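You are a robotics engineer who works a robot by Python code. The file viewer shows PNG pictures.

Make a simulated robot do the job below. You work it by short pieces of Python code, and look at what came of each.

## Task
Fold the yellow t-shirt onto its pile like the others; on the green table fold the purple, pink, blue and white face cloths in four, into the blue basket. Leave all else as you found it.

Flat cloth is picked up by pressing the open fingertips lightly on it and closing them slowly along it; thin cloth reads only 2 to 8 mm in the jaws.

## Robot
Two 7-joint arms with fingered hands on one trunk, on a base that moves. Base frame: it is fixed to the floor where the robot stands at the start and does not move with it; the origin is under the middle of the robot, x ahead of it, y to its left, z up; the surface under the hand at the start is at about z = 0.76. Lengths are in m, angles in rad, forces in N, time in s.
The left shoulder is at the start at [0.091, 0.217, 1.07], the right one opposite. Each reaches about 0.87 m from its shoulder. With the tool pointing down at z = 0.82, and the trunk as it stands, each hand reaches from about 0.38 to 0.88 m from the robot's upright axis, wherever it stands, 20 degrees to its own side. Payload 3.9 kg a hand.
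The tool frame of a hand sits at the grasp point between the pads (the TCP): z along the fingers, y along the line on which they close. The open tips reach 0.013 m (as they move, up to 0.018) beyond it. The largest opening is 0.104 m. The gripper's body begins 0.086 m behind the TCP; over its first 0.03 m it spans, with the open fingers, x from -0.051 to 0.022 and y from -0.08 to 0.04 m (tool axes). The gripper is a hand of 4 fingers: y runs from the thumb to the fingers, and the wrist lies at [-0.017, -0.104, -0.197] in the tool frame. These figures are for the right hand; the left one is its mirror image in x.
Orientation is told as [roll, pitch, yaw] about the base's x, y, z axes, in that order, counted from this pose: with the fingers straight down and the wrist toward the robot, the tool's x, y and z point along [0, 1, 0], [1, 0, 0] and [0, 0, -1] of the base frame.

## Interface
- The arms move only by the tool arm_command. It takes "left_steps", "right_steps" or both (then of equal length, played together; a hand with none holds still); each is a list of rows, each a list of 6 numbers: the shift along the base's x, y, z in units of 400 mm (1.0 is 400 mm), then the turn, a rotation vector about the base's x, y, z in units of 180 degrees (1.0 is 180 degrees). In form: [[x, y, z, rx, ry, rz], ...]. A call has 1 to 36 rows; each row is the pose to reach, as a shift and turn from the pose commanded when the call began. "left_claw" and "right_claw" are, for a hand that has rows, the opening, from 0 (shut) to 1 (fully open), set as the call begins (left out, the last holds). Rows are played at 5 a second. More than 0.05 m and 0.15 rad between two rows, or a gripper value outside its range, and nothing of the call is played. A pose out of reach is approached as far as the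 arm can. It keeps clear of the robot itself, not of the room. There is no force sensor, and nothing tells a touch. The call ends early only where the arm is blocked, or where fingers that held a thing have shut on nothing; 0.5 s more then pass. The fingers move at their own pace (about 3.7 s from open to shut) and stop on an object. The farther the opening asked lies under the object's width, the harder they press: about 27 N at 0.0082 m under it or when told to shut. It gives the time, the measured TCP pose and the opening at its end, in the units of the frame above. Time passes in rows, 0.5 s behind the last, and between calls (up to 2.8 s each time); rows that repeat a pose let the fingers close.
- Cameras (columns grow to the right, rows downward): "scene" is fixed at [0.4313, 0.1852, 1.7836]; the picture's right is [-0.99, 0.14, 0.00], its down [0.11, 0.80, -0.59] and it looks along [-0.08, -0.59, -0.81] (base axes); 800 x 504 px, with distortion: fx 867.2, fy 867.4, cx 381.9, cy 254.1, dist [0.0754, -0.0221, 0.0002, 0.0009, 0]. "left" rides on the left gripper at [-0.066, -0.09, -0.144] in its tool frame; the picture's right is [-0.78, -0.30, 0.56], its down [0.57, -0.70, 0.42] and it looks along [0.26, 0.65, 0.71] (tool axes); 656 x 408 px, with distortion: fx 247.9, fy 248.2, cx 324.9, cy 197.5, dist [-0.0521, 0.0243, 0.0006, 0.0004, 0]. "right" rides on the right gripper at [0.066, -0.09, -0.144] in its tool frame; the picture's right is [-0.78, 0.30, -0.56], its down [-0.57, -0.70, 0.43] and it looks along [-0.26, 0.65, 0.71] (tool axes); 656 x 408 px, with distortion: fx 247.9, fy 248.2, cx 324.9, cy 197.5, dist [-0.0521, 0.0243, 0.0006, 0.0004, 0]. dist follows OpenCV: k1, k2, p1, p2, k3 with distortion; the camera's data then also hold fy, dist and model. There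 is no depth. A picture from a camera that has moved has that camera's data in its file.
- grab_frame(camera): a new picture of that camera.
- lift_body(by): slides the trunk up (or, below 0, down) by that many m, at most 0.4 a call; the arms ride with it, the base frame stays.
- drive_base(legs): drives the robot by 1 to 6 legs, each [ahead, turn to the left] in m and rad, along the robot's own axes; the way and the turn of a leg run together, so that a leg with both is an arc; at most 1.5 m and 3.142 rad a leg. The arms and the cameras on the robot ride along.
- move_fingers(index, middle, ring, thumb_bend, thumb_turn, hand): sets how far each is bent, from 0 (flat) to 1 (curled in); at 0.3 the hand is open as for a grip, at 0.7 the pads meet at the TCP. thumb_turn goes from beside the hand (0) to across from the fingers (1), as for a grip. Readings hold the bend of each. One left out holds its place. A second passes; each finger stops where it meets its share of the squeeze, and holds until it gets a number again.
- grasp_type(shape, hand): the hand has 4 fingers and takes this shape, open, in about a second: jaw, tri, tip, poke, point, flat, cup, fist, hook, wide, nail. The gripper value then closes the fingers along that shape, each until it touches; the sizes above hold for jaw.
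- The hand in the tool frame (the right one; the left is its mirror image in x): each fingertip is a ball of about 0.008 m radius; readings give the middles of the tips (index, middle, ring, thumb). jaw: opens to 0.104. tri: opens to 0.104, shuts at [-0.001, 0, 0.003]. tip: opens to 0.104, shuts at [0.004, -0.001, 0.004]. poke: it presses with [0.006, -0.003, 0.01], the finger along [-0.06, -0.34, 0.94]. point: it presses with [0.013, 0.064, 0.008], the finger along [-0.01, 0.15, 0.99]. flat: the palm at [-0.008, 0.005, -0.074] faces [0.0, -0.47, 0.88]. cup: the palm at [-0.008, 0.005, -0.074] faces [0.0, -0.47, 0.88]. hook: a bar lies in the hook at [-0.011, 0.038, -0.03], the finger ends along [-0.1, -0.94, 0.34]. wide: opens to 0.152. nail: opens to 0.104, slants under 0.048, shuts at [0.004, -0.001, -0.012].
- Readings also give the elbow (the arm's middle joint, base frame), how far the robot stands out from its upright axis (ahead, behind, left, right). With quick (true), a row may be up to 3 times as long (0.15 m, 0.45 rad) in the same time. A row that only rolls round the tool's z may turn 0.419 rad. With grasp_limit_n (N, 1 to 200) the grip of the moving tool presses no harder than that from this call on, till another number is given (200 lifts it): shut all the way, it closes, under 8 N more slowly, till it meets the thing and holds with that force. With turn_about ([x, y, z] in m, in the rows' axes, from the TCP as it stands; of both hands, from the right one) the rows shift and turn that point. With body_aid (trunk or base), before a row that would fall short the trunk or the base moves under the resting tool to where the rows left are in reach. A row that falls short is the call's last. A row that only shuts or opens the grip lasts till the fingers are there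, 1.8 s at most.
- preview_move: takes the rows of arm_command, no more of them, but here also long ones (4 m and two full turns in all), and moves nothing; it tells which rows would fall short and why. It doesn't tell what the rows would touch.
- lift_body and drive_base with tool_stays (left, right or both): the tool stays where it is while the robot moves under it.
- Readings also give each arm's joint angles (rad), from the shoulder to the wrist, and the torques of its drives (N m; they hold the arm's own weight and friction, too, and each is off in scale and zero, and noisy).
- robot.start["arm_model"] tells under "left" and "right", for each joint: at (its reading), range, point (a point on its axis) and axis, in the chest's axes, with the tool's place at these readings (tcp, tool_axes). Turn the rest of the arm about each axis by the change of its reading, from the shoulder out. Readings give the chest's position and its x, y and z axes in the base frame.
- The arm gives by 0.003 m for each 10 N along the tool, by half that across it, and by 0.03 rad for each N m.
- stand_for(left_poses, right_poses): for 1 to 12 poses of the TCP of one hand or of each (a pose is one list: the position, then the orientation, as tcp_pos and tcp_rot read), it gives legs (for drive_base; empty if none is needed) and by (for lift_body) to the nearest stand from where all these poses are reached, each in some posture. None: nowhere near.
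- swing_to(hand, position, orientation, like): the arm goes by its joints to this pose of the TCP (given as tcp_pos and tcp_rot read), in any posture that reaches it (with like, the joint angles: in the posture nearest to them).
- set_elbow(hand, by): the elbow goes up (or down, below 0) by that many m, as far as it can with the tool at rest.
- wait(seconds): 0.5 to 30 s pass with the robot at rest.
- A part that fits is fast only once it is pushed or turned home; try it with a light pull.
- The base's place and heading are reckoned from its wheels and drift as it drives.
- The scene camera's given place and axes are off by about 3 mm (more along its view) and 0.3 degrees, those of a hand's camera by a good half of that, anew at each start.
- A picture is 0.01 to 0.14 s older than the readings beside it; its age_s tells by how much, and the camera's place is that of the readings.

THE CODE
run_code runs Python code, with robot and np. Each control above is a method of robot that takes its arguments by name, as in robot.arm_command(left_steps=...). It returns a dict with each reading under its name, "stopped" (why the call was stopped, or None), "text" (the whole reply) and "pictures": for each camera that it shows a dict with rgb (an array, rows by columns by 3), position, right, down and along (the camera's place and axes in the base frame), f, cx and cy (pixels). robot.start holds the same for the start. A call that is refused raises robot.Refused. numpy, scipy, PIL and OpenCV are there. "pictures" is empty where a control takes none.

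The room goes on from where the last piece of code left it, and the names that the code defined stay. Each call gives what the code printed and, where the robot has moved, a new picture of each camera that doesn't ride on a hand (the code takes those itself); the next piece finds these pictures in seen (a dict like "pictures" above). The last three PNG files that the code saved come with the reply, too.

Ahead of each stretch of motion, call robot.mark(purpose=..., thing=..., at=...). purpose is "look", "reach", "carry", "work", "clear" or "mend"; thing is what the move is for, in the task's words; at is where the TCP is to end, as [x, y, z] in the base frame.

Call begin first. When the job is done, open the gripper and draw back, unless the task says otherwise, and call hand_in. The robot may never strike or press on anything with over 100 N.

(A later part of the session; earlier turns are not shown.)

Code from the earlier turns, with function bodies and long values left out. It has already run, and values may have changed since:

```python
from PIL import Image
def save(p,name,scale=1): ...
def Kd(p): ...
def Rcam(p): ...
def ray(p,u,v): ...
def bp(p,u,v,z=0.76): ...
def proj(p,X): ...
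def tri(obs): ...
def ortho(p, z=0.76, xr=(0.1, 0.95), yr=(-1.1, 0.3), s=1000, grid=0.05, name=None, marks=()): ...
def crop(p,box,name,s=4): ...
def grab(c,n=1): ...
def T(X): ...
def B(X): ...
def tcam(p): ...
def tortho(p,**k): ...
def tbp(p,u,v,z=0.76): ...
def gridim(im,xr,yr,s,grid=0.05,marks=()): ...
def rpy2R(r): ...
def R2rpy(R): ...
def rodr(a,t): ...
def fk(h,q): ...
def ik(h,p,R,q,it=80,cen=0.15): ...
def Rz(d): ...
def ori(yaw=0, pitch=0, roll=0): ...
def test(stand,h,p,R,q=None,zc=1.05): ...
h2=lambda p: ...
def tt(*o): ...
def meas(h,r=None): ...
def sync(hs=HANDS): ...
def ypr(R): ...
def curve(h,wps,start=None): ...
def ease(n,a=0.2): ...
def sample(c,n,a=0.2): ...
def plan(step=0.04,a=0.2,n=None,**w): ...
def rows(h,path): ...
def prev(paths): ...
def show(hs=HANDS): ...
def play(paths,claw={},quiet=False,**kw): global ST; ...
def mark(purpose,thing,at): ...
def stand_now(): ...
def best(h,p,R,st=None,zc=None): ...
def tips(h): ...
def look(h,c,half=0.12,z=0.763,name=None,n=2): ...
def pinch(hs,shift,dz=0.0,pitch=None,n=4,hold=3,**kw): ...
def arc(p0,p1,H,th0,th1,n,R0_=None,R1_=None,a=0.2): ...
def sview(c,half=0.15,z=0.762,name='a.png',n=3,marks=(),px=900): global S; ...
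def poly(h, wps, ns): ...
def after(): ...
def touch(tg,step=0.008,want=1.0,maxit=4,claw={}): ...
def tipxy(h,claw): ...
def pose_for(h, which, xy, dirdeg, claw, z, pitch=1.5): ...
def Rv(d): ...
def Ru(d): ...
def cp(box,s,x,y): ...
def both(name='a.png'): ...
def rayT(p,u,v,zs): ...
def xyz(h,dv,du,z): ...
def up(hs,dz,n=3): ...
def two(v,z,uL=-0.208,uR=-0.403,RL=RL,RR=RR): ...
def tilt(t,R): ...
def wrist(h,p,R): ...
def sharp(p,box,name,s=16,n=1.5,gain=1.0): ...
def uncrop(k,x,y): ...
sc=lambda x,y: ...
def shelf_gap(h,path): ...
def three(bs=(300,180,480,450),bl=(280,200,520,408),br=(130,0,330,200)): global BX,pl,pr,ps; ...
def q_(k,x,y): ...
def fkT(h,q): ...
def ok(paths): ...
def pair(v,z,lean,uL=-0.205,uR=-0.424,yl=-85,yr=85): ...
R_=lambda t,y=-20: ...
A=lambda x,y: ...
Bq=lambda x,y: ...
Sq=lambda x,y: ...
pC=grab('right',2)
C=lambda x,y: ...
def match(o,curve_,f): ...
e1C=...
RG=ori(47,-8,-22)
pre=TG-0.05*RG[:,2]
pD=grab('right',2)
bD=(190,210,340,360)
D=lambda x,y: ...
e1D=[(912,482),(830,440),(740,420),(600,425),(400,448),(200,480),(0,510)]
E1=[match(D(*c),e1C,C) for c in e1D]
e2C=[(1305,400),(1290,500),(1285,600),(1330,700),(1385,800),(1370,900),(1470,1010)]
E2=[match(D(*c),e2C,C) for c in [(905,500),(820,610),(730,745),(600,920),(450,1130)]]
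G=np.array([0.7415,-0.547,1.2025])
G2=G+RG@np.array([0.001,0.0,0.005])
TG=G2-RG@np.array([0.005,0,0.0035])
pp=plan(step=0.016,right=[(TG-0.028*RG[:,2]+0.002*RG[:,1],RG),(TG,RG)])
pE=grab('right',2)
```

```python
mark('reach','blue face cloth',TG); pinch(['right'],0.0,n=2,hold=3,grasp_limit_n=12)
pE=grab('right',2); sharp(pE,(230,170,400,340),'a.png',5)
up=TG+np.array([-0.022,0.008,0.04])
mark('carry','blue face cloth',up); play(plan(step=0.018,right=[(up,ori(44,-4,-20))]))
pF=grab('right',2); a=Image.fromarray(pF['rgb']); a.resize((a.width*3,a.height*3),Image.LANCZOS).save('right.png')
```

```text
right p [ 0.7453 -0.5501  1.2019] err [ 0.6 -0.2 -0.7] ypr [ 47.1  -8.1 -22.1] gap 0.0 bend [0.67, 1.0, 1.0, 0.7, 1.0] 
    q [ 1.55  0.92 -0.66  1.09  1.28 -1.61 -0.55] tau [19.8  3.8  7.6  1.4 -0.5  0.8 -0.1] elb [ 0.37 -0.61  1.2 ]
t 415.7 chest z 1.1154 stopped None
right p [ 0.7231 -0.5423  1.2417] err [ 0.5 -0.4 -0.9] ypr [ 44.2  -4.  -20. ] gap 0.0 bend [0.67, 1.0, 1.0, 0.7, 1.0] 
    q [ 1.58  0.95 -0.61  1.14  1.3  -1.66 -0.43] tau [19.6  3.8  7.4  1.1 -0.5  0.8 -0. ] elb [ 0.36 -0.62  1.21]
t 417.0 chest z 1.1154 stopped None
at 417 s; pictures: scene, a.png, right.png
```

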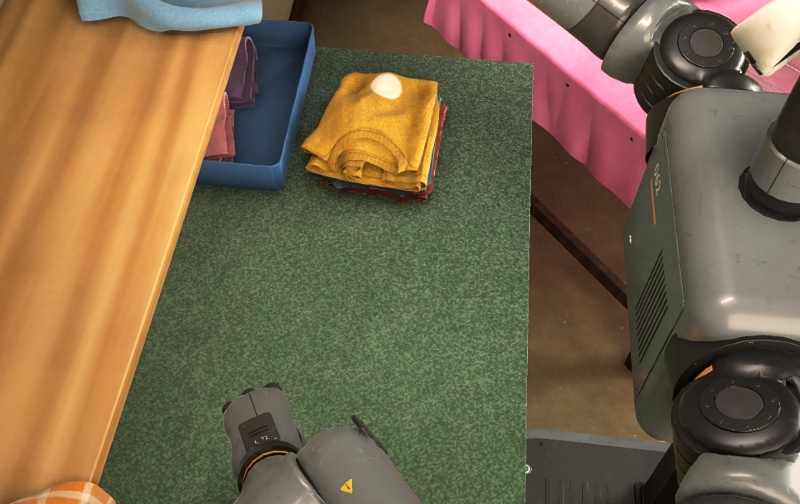

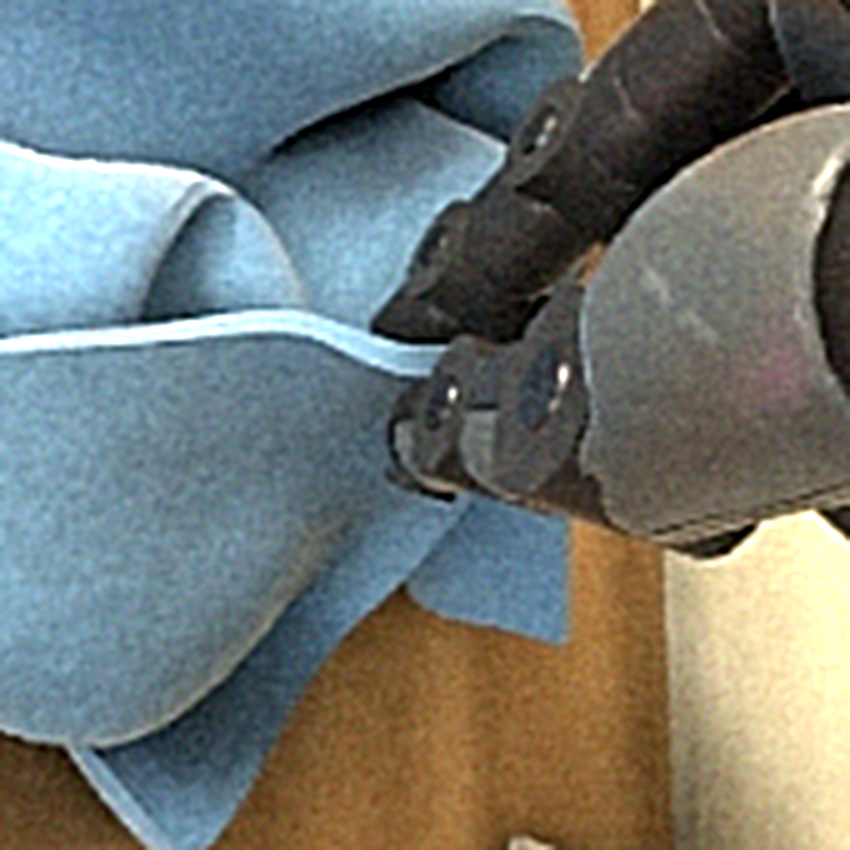

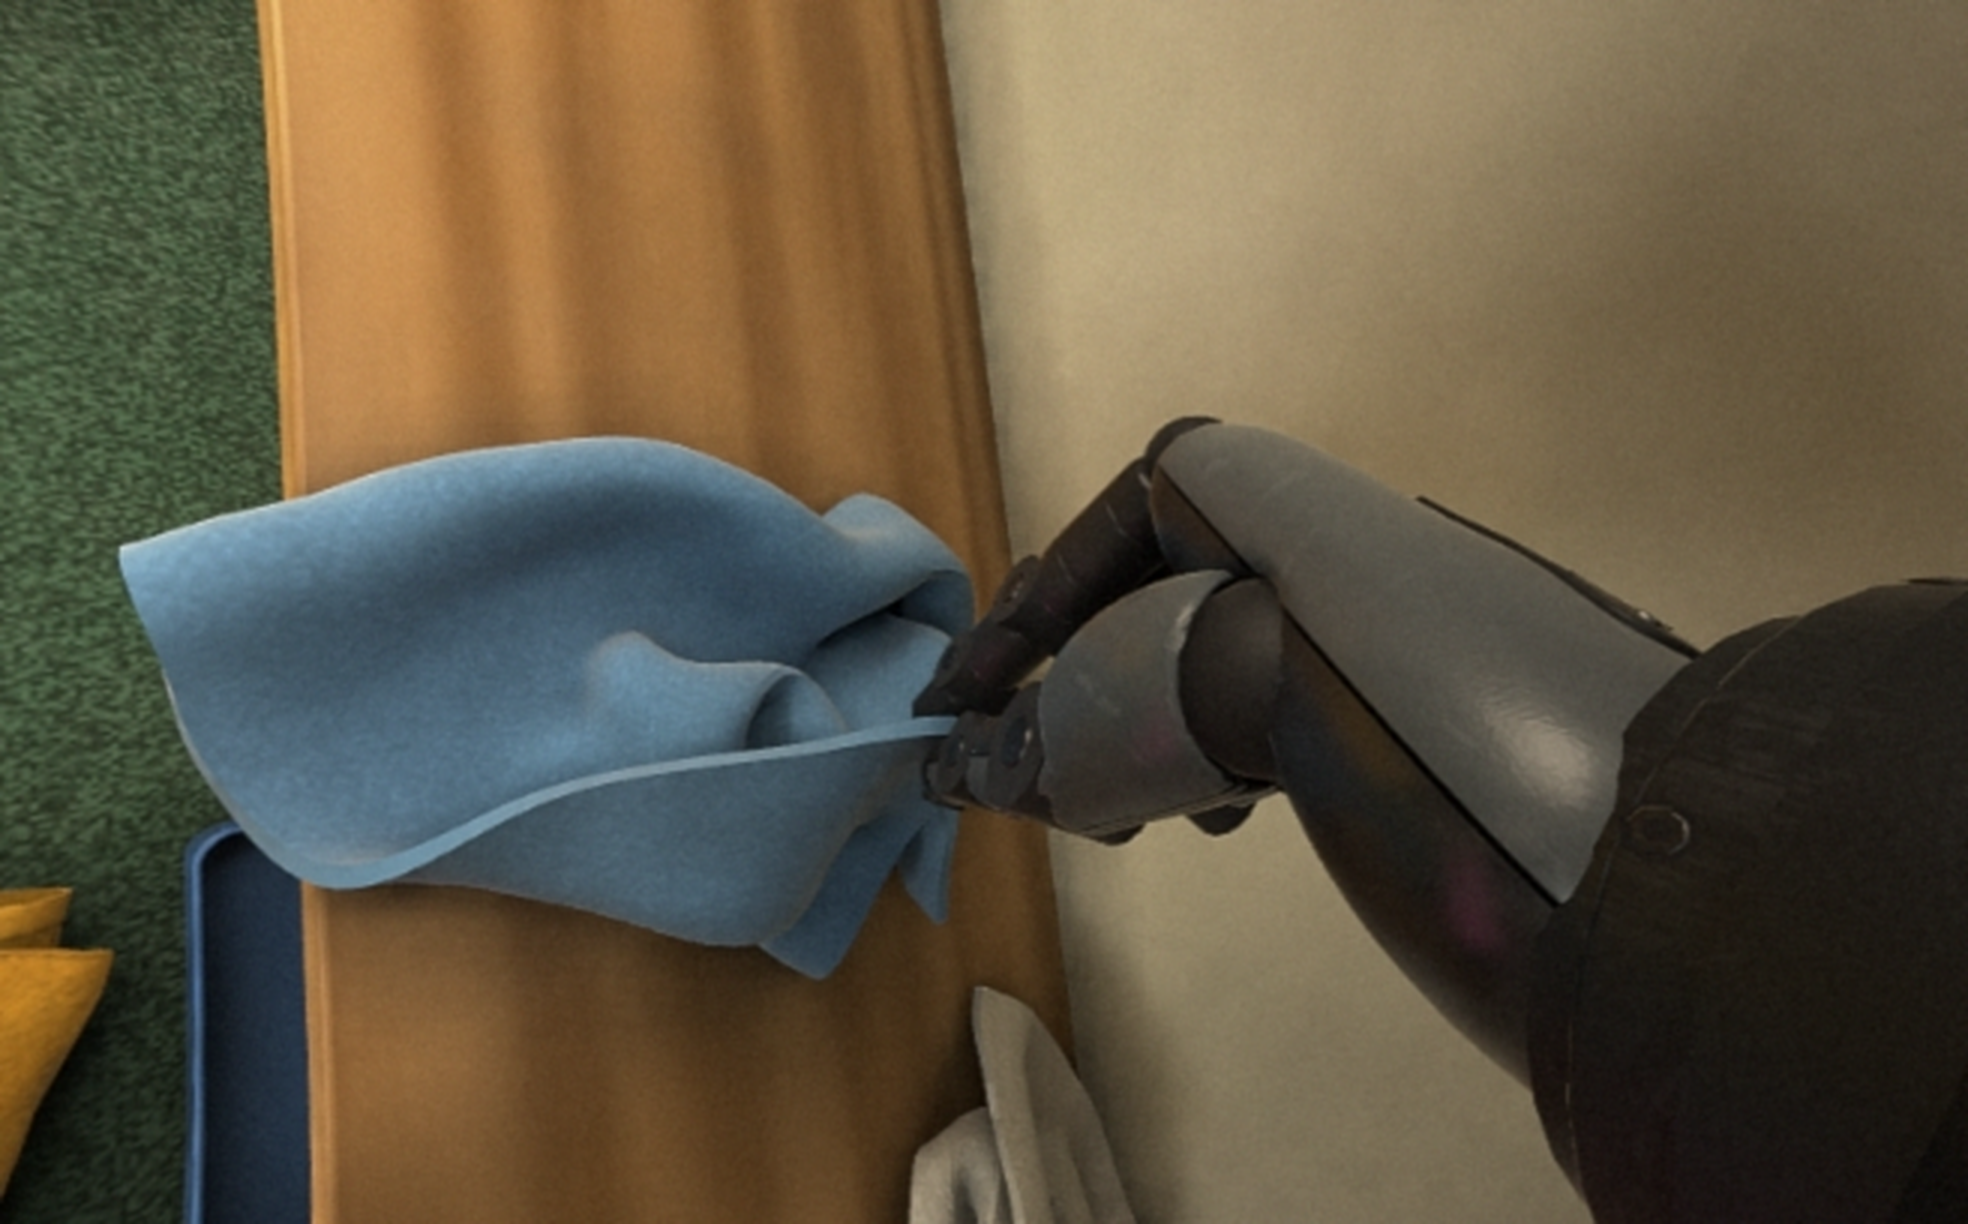

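```python
p1=(0.685,-0.495,1.31)
pp=plan(step=0.03,right=[(p1,ori(36,4,-16))]); print(ok(pp))
mark('carry','blue face cloth',p1); play(pp,quiet=True)
mark('carry','blue face cloth',(0.572,-0.495,1.31)); ST=robot.drive_base(legs=[[-0.113,0]]); after()
pp=plan(step=0.03,right=[((0.50,-0.43,1.315),ori(22,4,-10)),((0.45,-0.40,1.24),ori(10,2,-5)),((0.44,-0.395,1.11),ori(0,0,0))])
print(len(pp['right']),ok(pp),shelf_gap('right',pp['right']).min(),best('right',*pp['right'][-1]))
pF=grab('right',1); a=Image.fromarray(pF['rgb']); a.resize((a.width*2,a.height*2),Image.LANCZOS).save('right.png')
```

```text
(True, 'every row is in reach')
!! clock: 419.3
left_tcp_pos: [0.4891, -0.2299, 0.8947]
left_tcp_rot: [-0.087, -0.211, -1.264]
left_finger_gap: 0.0425
left_shape: tip
left_bend: [0.54, 0.93, 0.95, 0.55, 1.0]
left_fingertips: [[-0.0092, 0.0282, 0.0051], [0.0107, -0.0024, -0.0462], [0.0303, -0.0072, -0.0542], [0.0003, -0.0312, 0.0034]]
left_joint angles: [1.274, 1.625, -1.433, 2.265, 1.963, -0.435, -0.344]
left_joint torques: [8.77, 4.53, 5.41, -0.89, -0.91, 1.15, 0.08]
left_elbow: [0.2709, 0.175, 1.1859]
right_tcp_pos: [0.5454, -0.6605, 1.2771]
right_tcp_rot: [-0.271, -0.037, 0.391]
right_finger_gap: 0.0
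right_shape: tip
right_bend: [0.67, 1.0, 1.0, 0.7, 1.0]
right_fingertips: [[0.0067, 0.0065, 0.0046], [-0.0109, -0.0027, -0.0567], [-0.0295, -0.0038, -0.0639], [-0.0018, -0.0058, 0.0037]]
right_joint angles: [1.569, 0.974, -0.536, 1.311, 1.292, -1.696, -0.133]
right_joint torques: [18.4, 3.25, 7.74, 0.6, -0.43, 0.93, -0.12]
right_elbow: [0.19, -0.6911, 1.2091]
right joints allow a turn about the tool's z of: [2.443, -0.698]
trunk travel left (down, up): [-0.568, 0.372]
robot x, y, heading: [-0.0314, -0.2488, -0.256]
stands out: [0.7, 0.24, 0.56, 0.45]
chest position: [-0.0317, -0.2509, 1.1154]
chest axes: [[0.9675, -0.2529, -0.0005], [0.2529, 0.9675, 0.001], [0.0003, -0.0011, 1.0]]
stopped in row 4 (right hand): the arm was blocked; the commanded pose is now the measured one
right p [ 0.693  -0.5035  1.2771] err [  8.   -8.5 -32.9] ypr [ 36.9   2.1 -15.5] gap 0.0 bend [0.67, 1.0, 1.0, 0.7, 1.0] 
    q [ 1.57  0.97 -0.54  1.31  1.29 -1.7  -0.13] tau [18.4  3.2  7.7  0.6 -0.4  0.9 -0.1] elb [ 0.36 -0.62  1.21]
t 419.3 chest z 1.1154 stopped stopped in row 4 (right hand): the arm was blocked; the commanded pose is now the measured one
Traceback (most recent call last):
  File "code175", line 3, in <module>
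    mark('carry','blue face cloth',p1); play(pp,quiet=True)
                                        ~~~~^^^^^^^^^^^^^^^
  File "code11", line 56, in play
    print('!!',r['text']); show(list(paths)); sync(list(paths)); raise RuntimeError('move fell short')
                                                                 ^^^^^^^^^^^^^^^^^^^^^^^^^^^^^^^^^^^^^
RuntimeError: move fell short
at 419 s; pictures: scene
```

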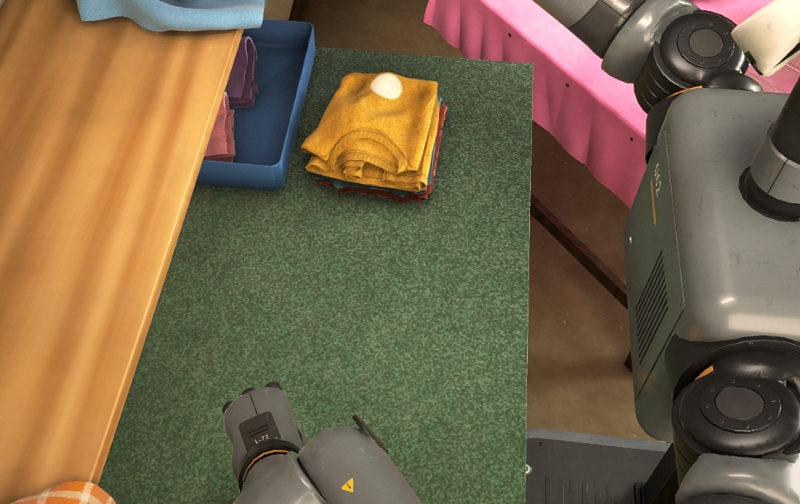

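```python
am=robot.start['arm_model']['right']
print([j['range'] for j in (am['joints'] if 'joints' in am else am) if isinstance(j,dict)] if not isinstance(am,dict) or 'joints' in am else am)
print('wrist',wrist('right',*meas('right')))
pF=grab('right',2); a=Image.fromarray(pF['rgb']); a.resize((a.width*2,a.height*2),Image.LANCZOS).save('right.png')
pl=grab('left',2); a=Image.fromarray(pl['rgb']); a.resize((a.width*2,a.height*2),Image.LANCZOS).save('left.png')
for xy in [(1555,250),(1745,65),(1815,158),(1700,0),(1968,142)]:
    o=T(pC['position']); q=tbp(pC,xy[0]/3,xy[1]/3,1.5) ; d=(q-o); d=d/d[0]; print(xy,(o+d*(0.87-o[0])).round(3))
```

```text
{'at': [-0.76777, 1.13848, 0.74543, 2.36632, 1.19764, -1.12225, 0.31224], 'range': [[-1.15192, 2.96706], [-0.40143, 2.56563], [-2.56563, 2.56563], [0.03491, 2.51327], [-2.86234, 2.86234], [-2.00713, 2.00713], [-3.00197, 3.00197]], 'point': [[0.0699, -0.1534, 0.0001], [0.0556, -0.2212, 0.0056], [0.0153, -0.2951, -0.0152], [-0.0525, -0.4819, -0.0639], [0.0598, -0.4798, -0.0509], [0.2942, -0.4746, -0.0004], [0.3272, -0.4751, -0.0443]], 'axis': [[0.0, -0.9553, 0.2957], [-0.7195, 0.2054, 0.6634], [-0.4643, -0.8526, -0.2397], [-0.1086, -0.2138, 0.9708], [0.9469, 0.2752, 0.1665], [0.2423, -0.9507, 0.1933], [0.6011, -0.0092, -0.7991]], 'slides': [False, False, False, False, False, False, False], 'tcp': [0.3985, -0.4599, -0.1972], 'tool_axes': [[0.0034, 1.0, -0.009], [1.0, -0.0034, -0.0008], [-0.0009, -0.009, -1.0]]}
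wrist [ 0.5822 -0.5411  1.4675]
(1555, 250) [ 0.87  -0.831  1.409]
(1745, 65) [ 0.87  -0.826  1.516]
(1815, 158) [ 0.87  -0.896  1.519]
(1700, 0) [ 0.87  -0.781  1.515]
(1968, 142) [ 0.87  -0.947  1.565]
at 420 s; pictures: right.png, left.png
```

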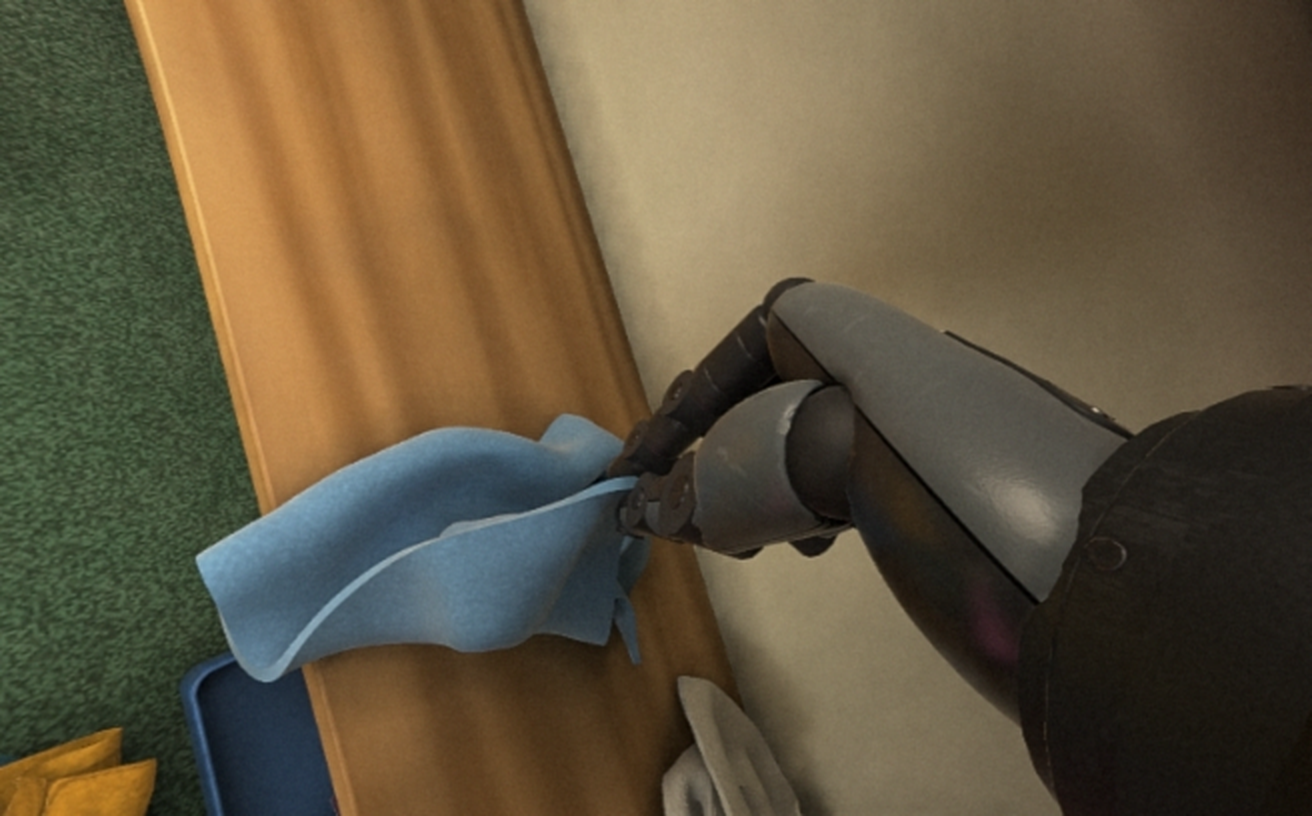

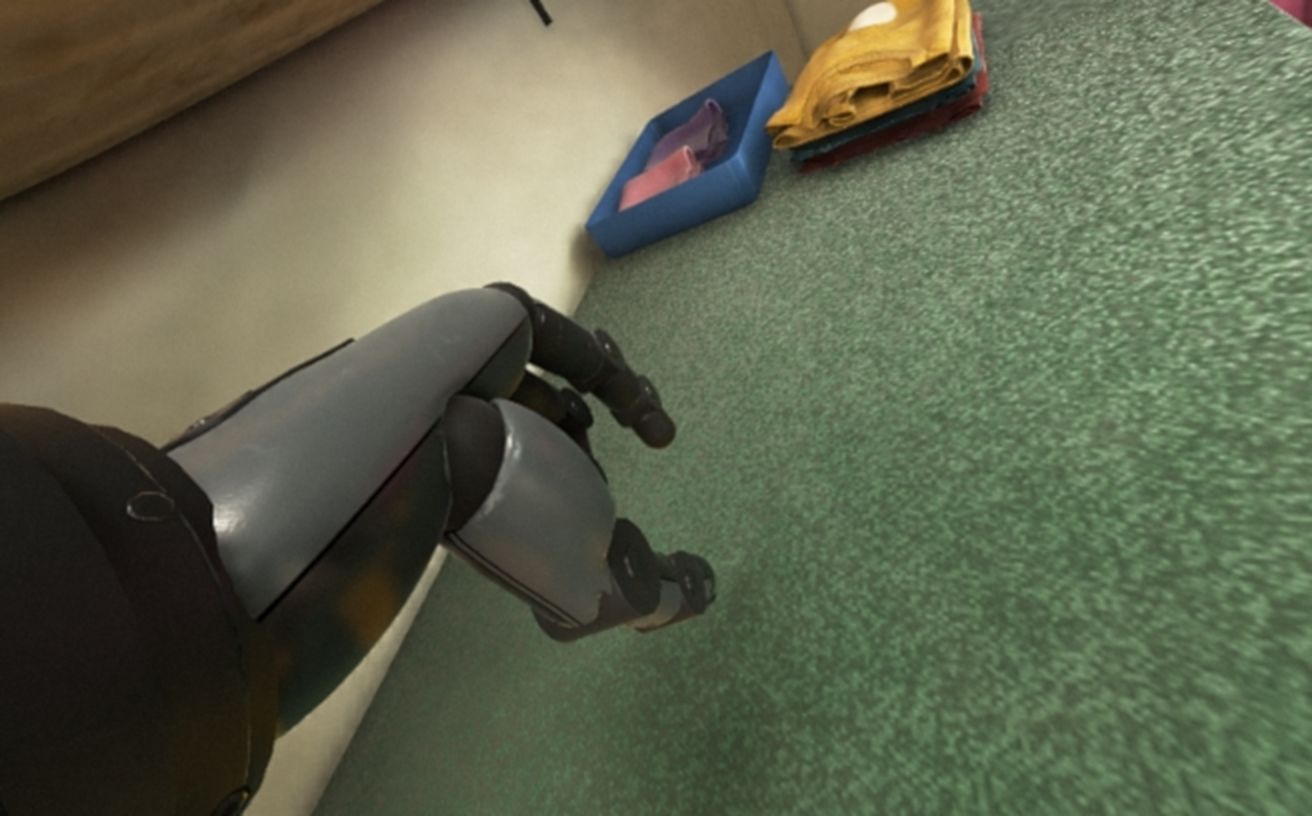

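```python
def top_gap(h,path):
    out=[]
    for p,R in path:
        g=[]
        for q,rad in ((wrist(h,p,R),0.065),(p+R@np.array([0,-0.06,-0.17]),0.06)):
            dv=max(0.61-q[0],0); dz=max(1.517-q[2],0); g.append(np.hypot(dv,dz)-rad)
        out.append(min(g))
    return np.round(out,3)
print(top_gap('right',[meas('right'),(pre,RG),(TG,RG)]))
mark('carry','blue face cloth',(0.58,-0.503,1.277)); ST=robot.drive_base(legs=[[-0.113,0]]); after()
pp=plan(step=0.03,right=[((0.51,-0.44,1.30),ori(24,4,-10)),((0.455,-0.40,1.24),ori(10,2,-5)),((0.44,-0.395,1.11),ori(0,0,0))])
print(len(pp['right']),ok(pp),shelf_gap('right',pp['right']).min(),top_gap('right',pp['right']).min(),best('right',*pp['right'][-1]))
pF=grab('right',1); a=Image.fromarray(pF['rgb']); a.resize((a.width*2,a.height*2),Image.LANCZOS).save('right.png')
```

```text
[-0.008 -0.003  0.048]
stand [-0.0796 -0.2502 -0.1101] 1.115
left p [ 0.4187 -0.0989  0.8946] err [0. 0. 0.] ypr [-57.9  12.1  -5. ] gap 0.0425 bend [0.54, 0.93, 0.95, 0.55, 1.0] 
    q [ 1.27  1.63 -1.43  2.26  1.96 -0.44 -0.34] tau [ 8.   3.2  6.1 -0.4 -0.7  1.   0. ] elb [0.11 0.24 1.19]
right p [ 0.5821 -0.5012  1.2769] err [0. 0. 0.] ypr [ 37.1   2.  -15.6] gap 0.0 bend [0.67, 1.0, 1.0, 0.7, 1.0] 
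    q [ 1.57  0.97 -0.54  1.31  1.29 -1.7  -0.13] tau [18.2  3.7  7.5  0.2 -0.5  0.9 -0.1] elb [ 0.24 -0.62  1.21]
t 421.4 chest z 1.115 stopped None
14 (True, 'every row is in reach') 0.12 0.075 (np.float64(0.22), array([ 1.75,  1.48, -1.24,  2.29,  1.46, -1.38,  1.26]), array([ 0.14, -0.7 ,  1.25]))
at 422 s; pictures: scene, right.png
```

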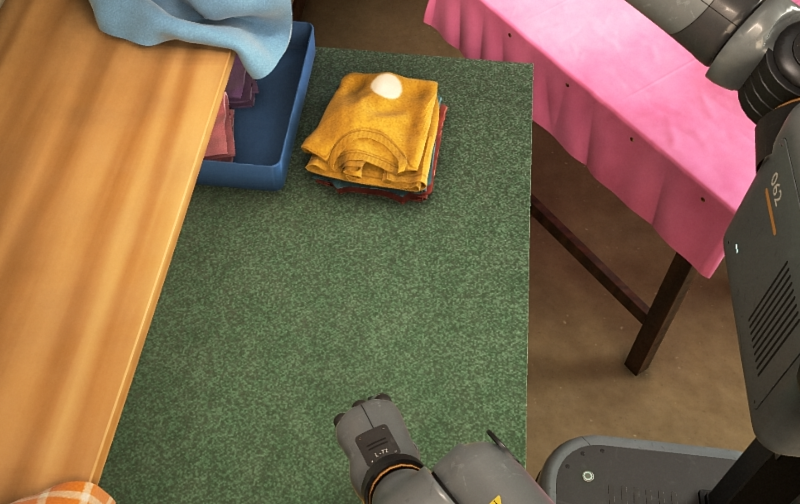

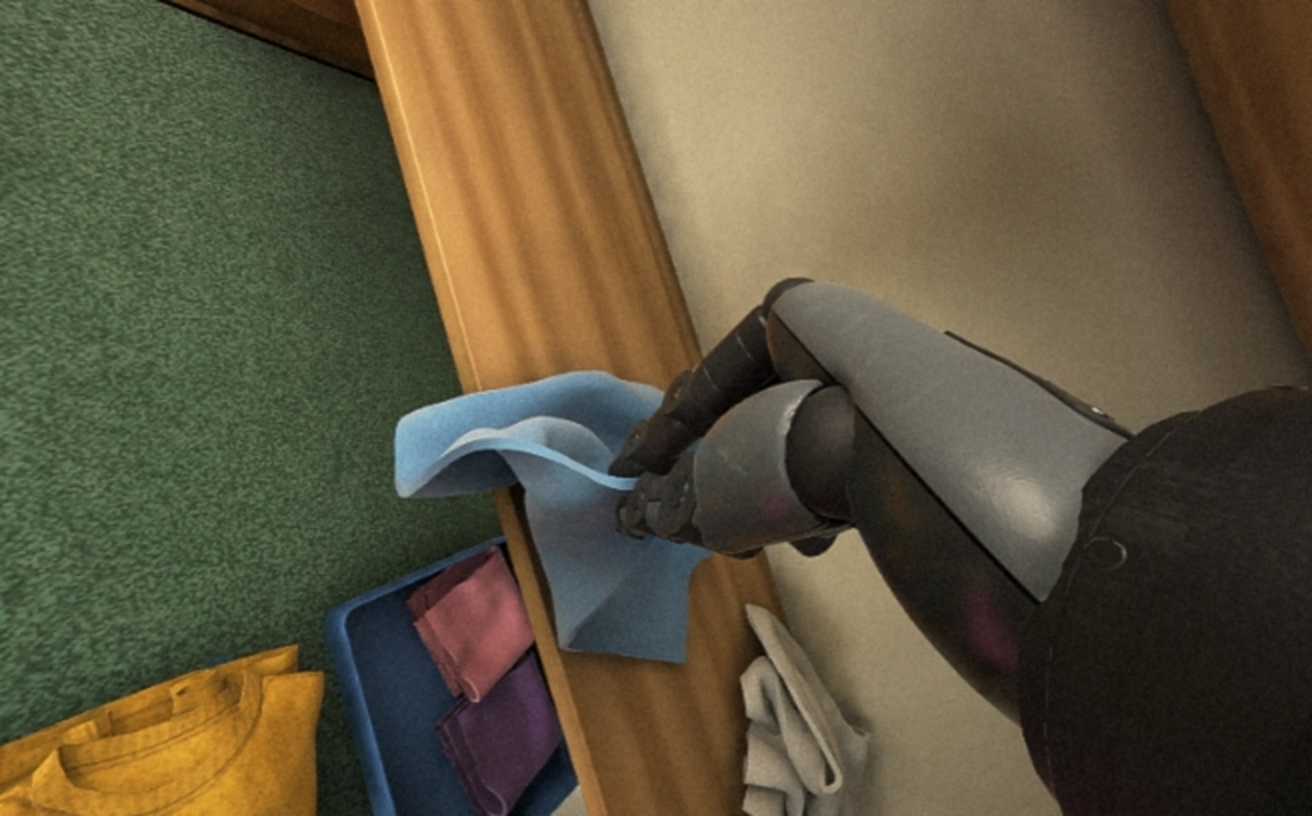

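```python
pG=pF
mark('carry','blue face cloth',(0.44,-0.395,1.11)); play(pp)
three((230,60,470,400),(200,0,520,250),(130,180,450,408))
```

```text
right p [ 0.439  -0.3952  1.1103] err [-1.  -0.2  0.3] ypr [ 0.1 -0.1 -0. ] gap 0.0 bend [0.67, 1.0, 1.0, 0.7, 1.0] 
    q [ 1.28  1.29 -0.71  2.26  1.32 -1.65  1.21] tau [14.2  3.6  9.4 -2.6 -0.9  0.5 -0. ] elb [ 0.18 -0.7   1.17]
t 424.8 chest z 1.1147 stopped None
at 426 s; pictures: scene, scene.png, left.png, right.png
```

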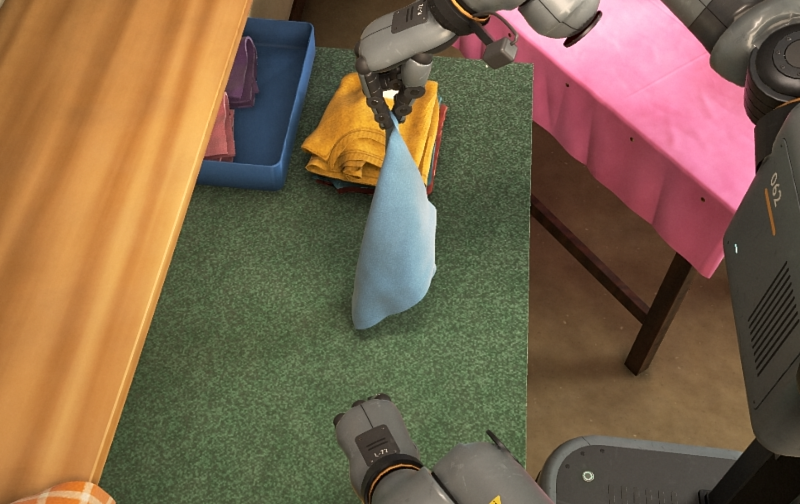

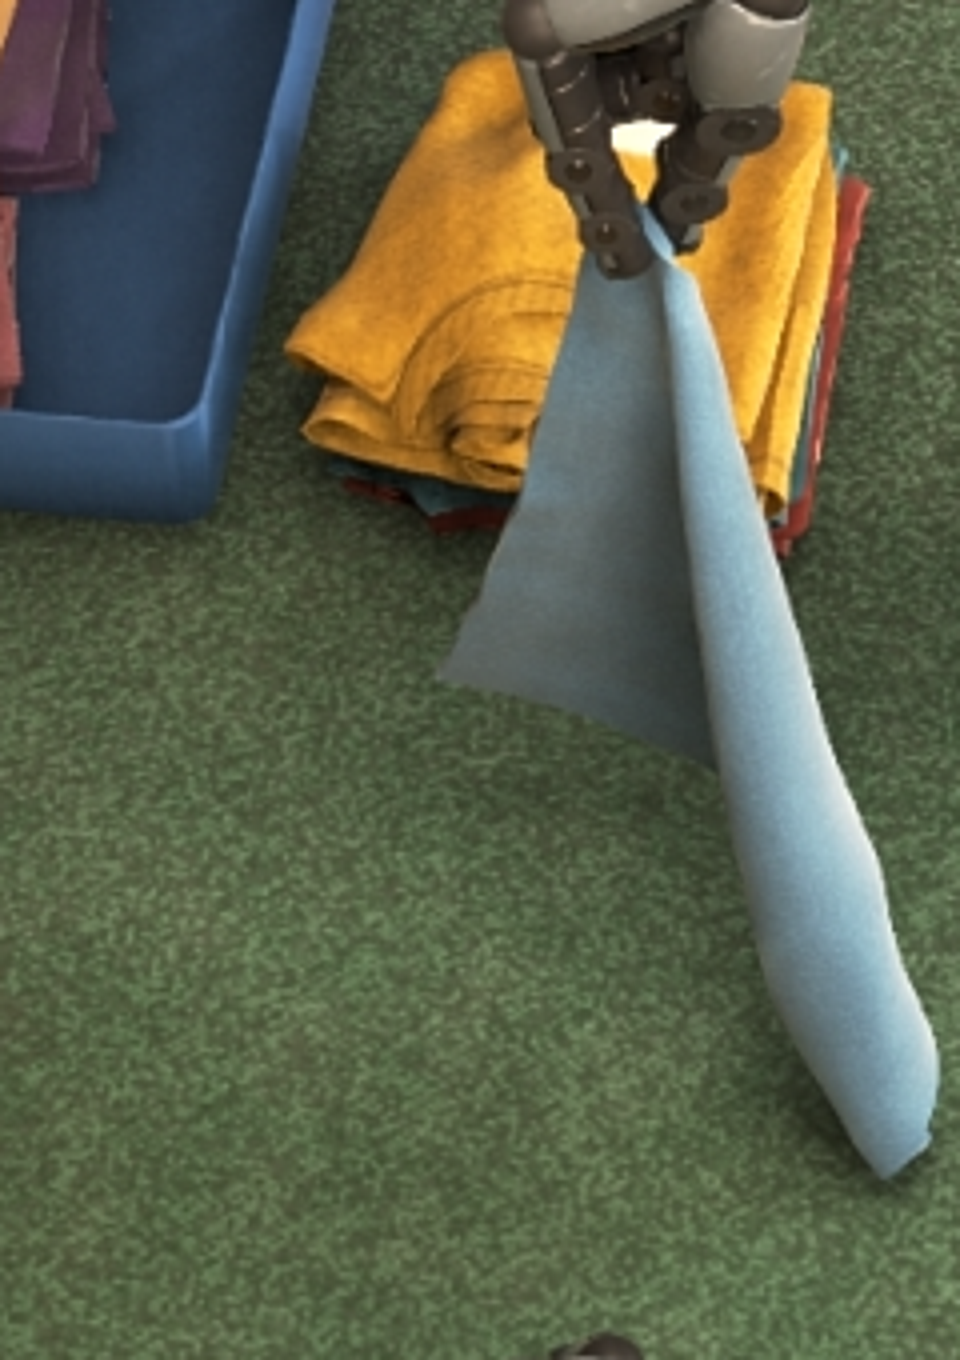

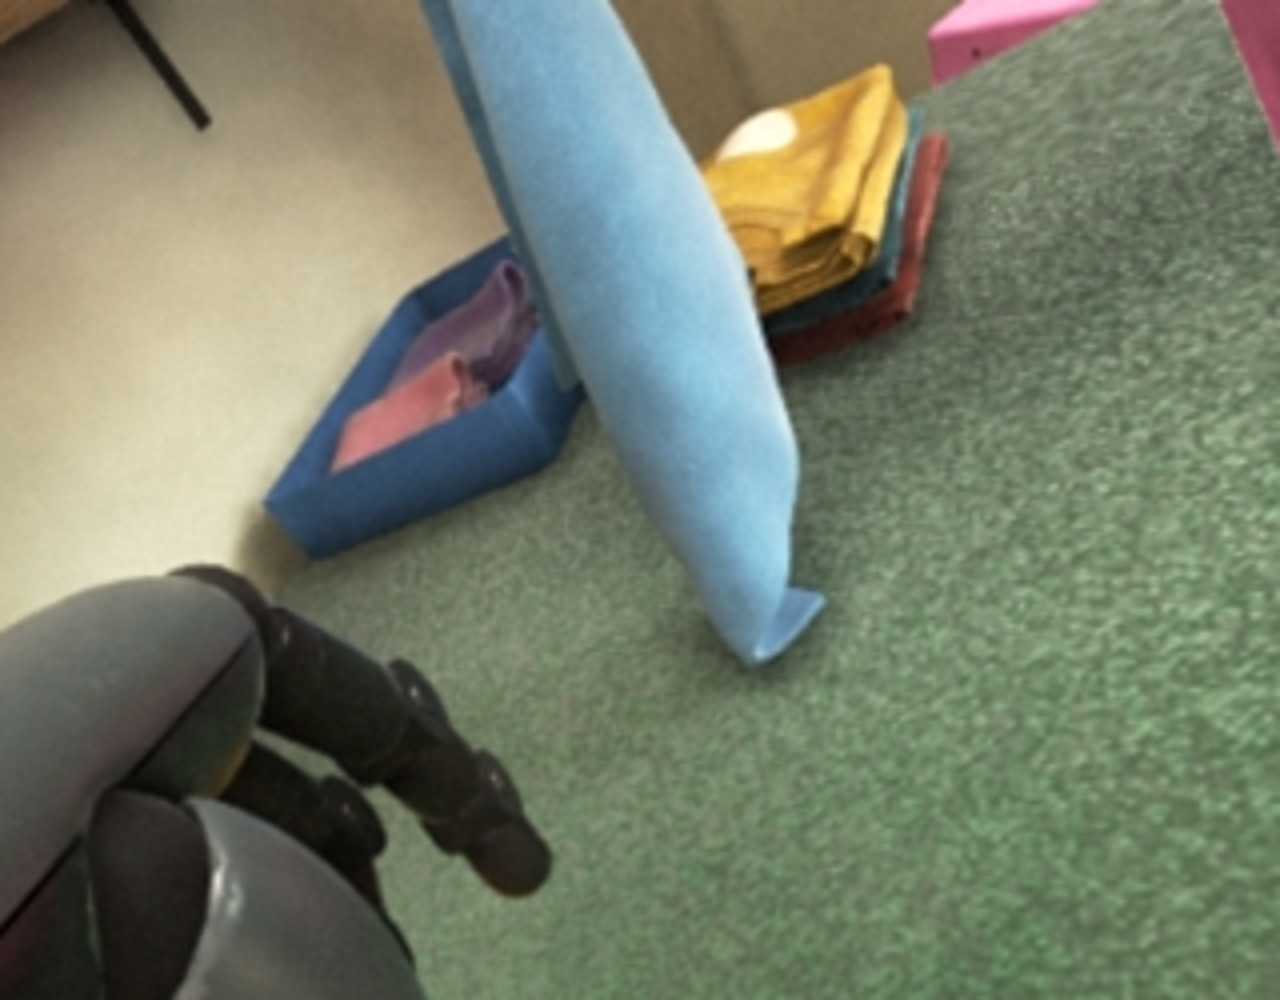

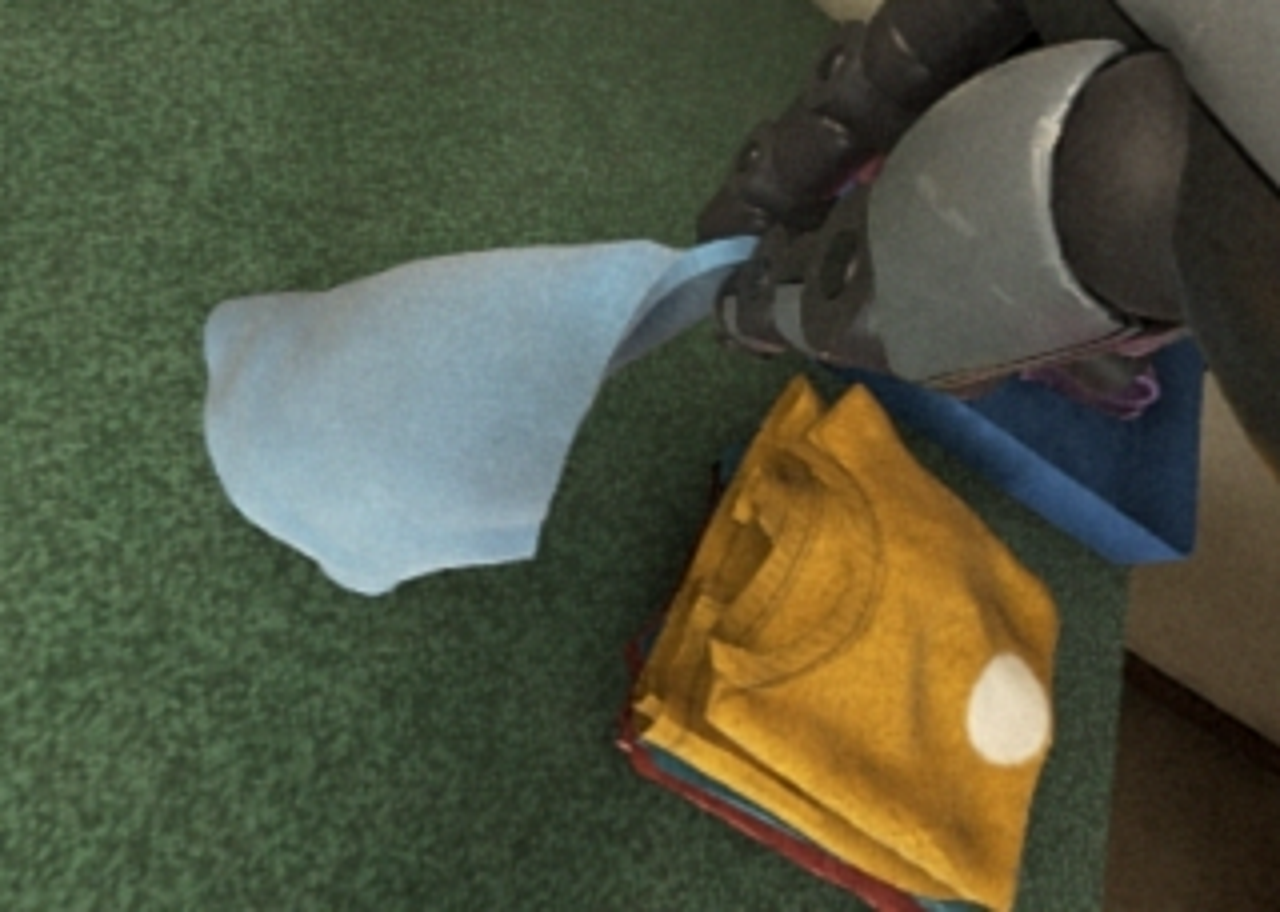

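```python
prev_=None
for i in range(8):
    a=grab('scene',1)['rgb'].astype(float)[150:400,280:500]; m=(a[...,2]>a[...,0]+15)&(a[...,2]>110); ys,xs=np.nonzero(m); print(i,m.sum(),xs.mean().round(1),ys.mean().round(1),xs.min(),xs.max())
three((260,80,500,400),(200,0,520,250),(130,180,450,408))
```

```text
0 7094 108.7 92.3 0 142
1 7068 109.8 92.7 0 143
2 7174 108.9 92.5 0 142
3 7340 109.2 91.6 0 143
4 7567 110.3 91.8 0 146
5 7453 109.2 92.4 0 144
6 7115 108.7 92.3 0 142
7 7002 109.8 92.4 0 142
at 431 s; pictures: scene.png, left.png, right.png
```

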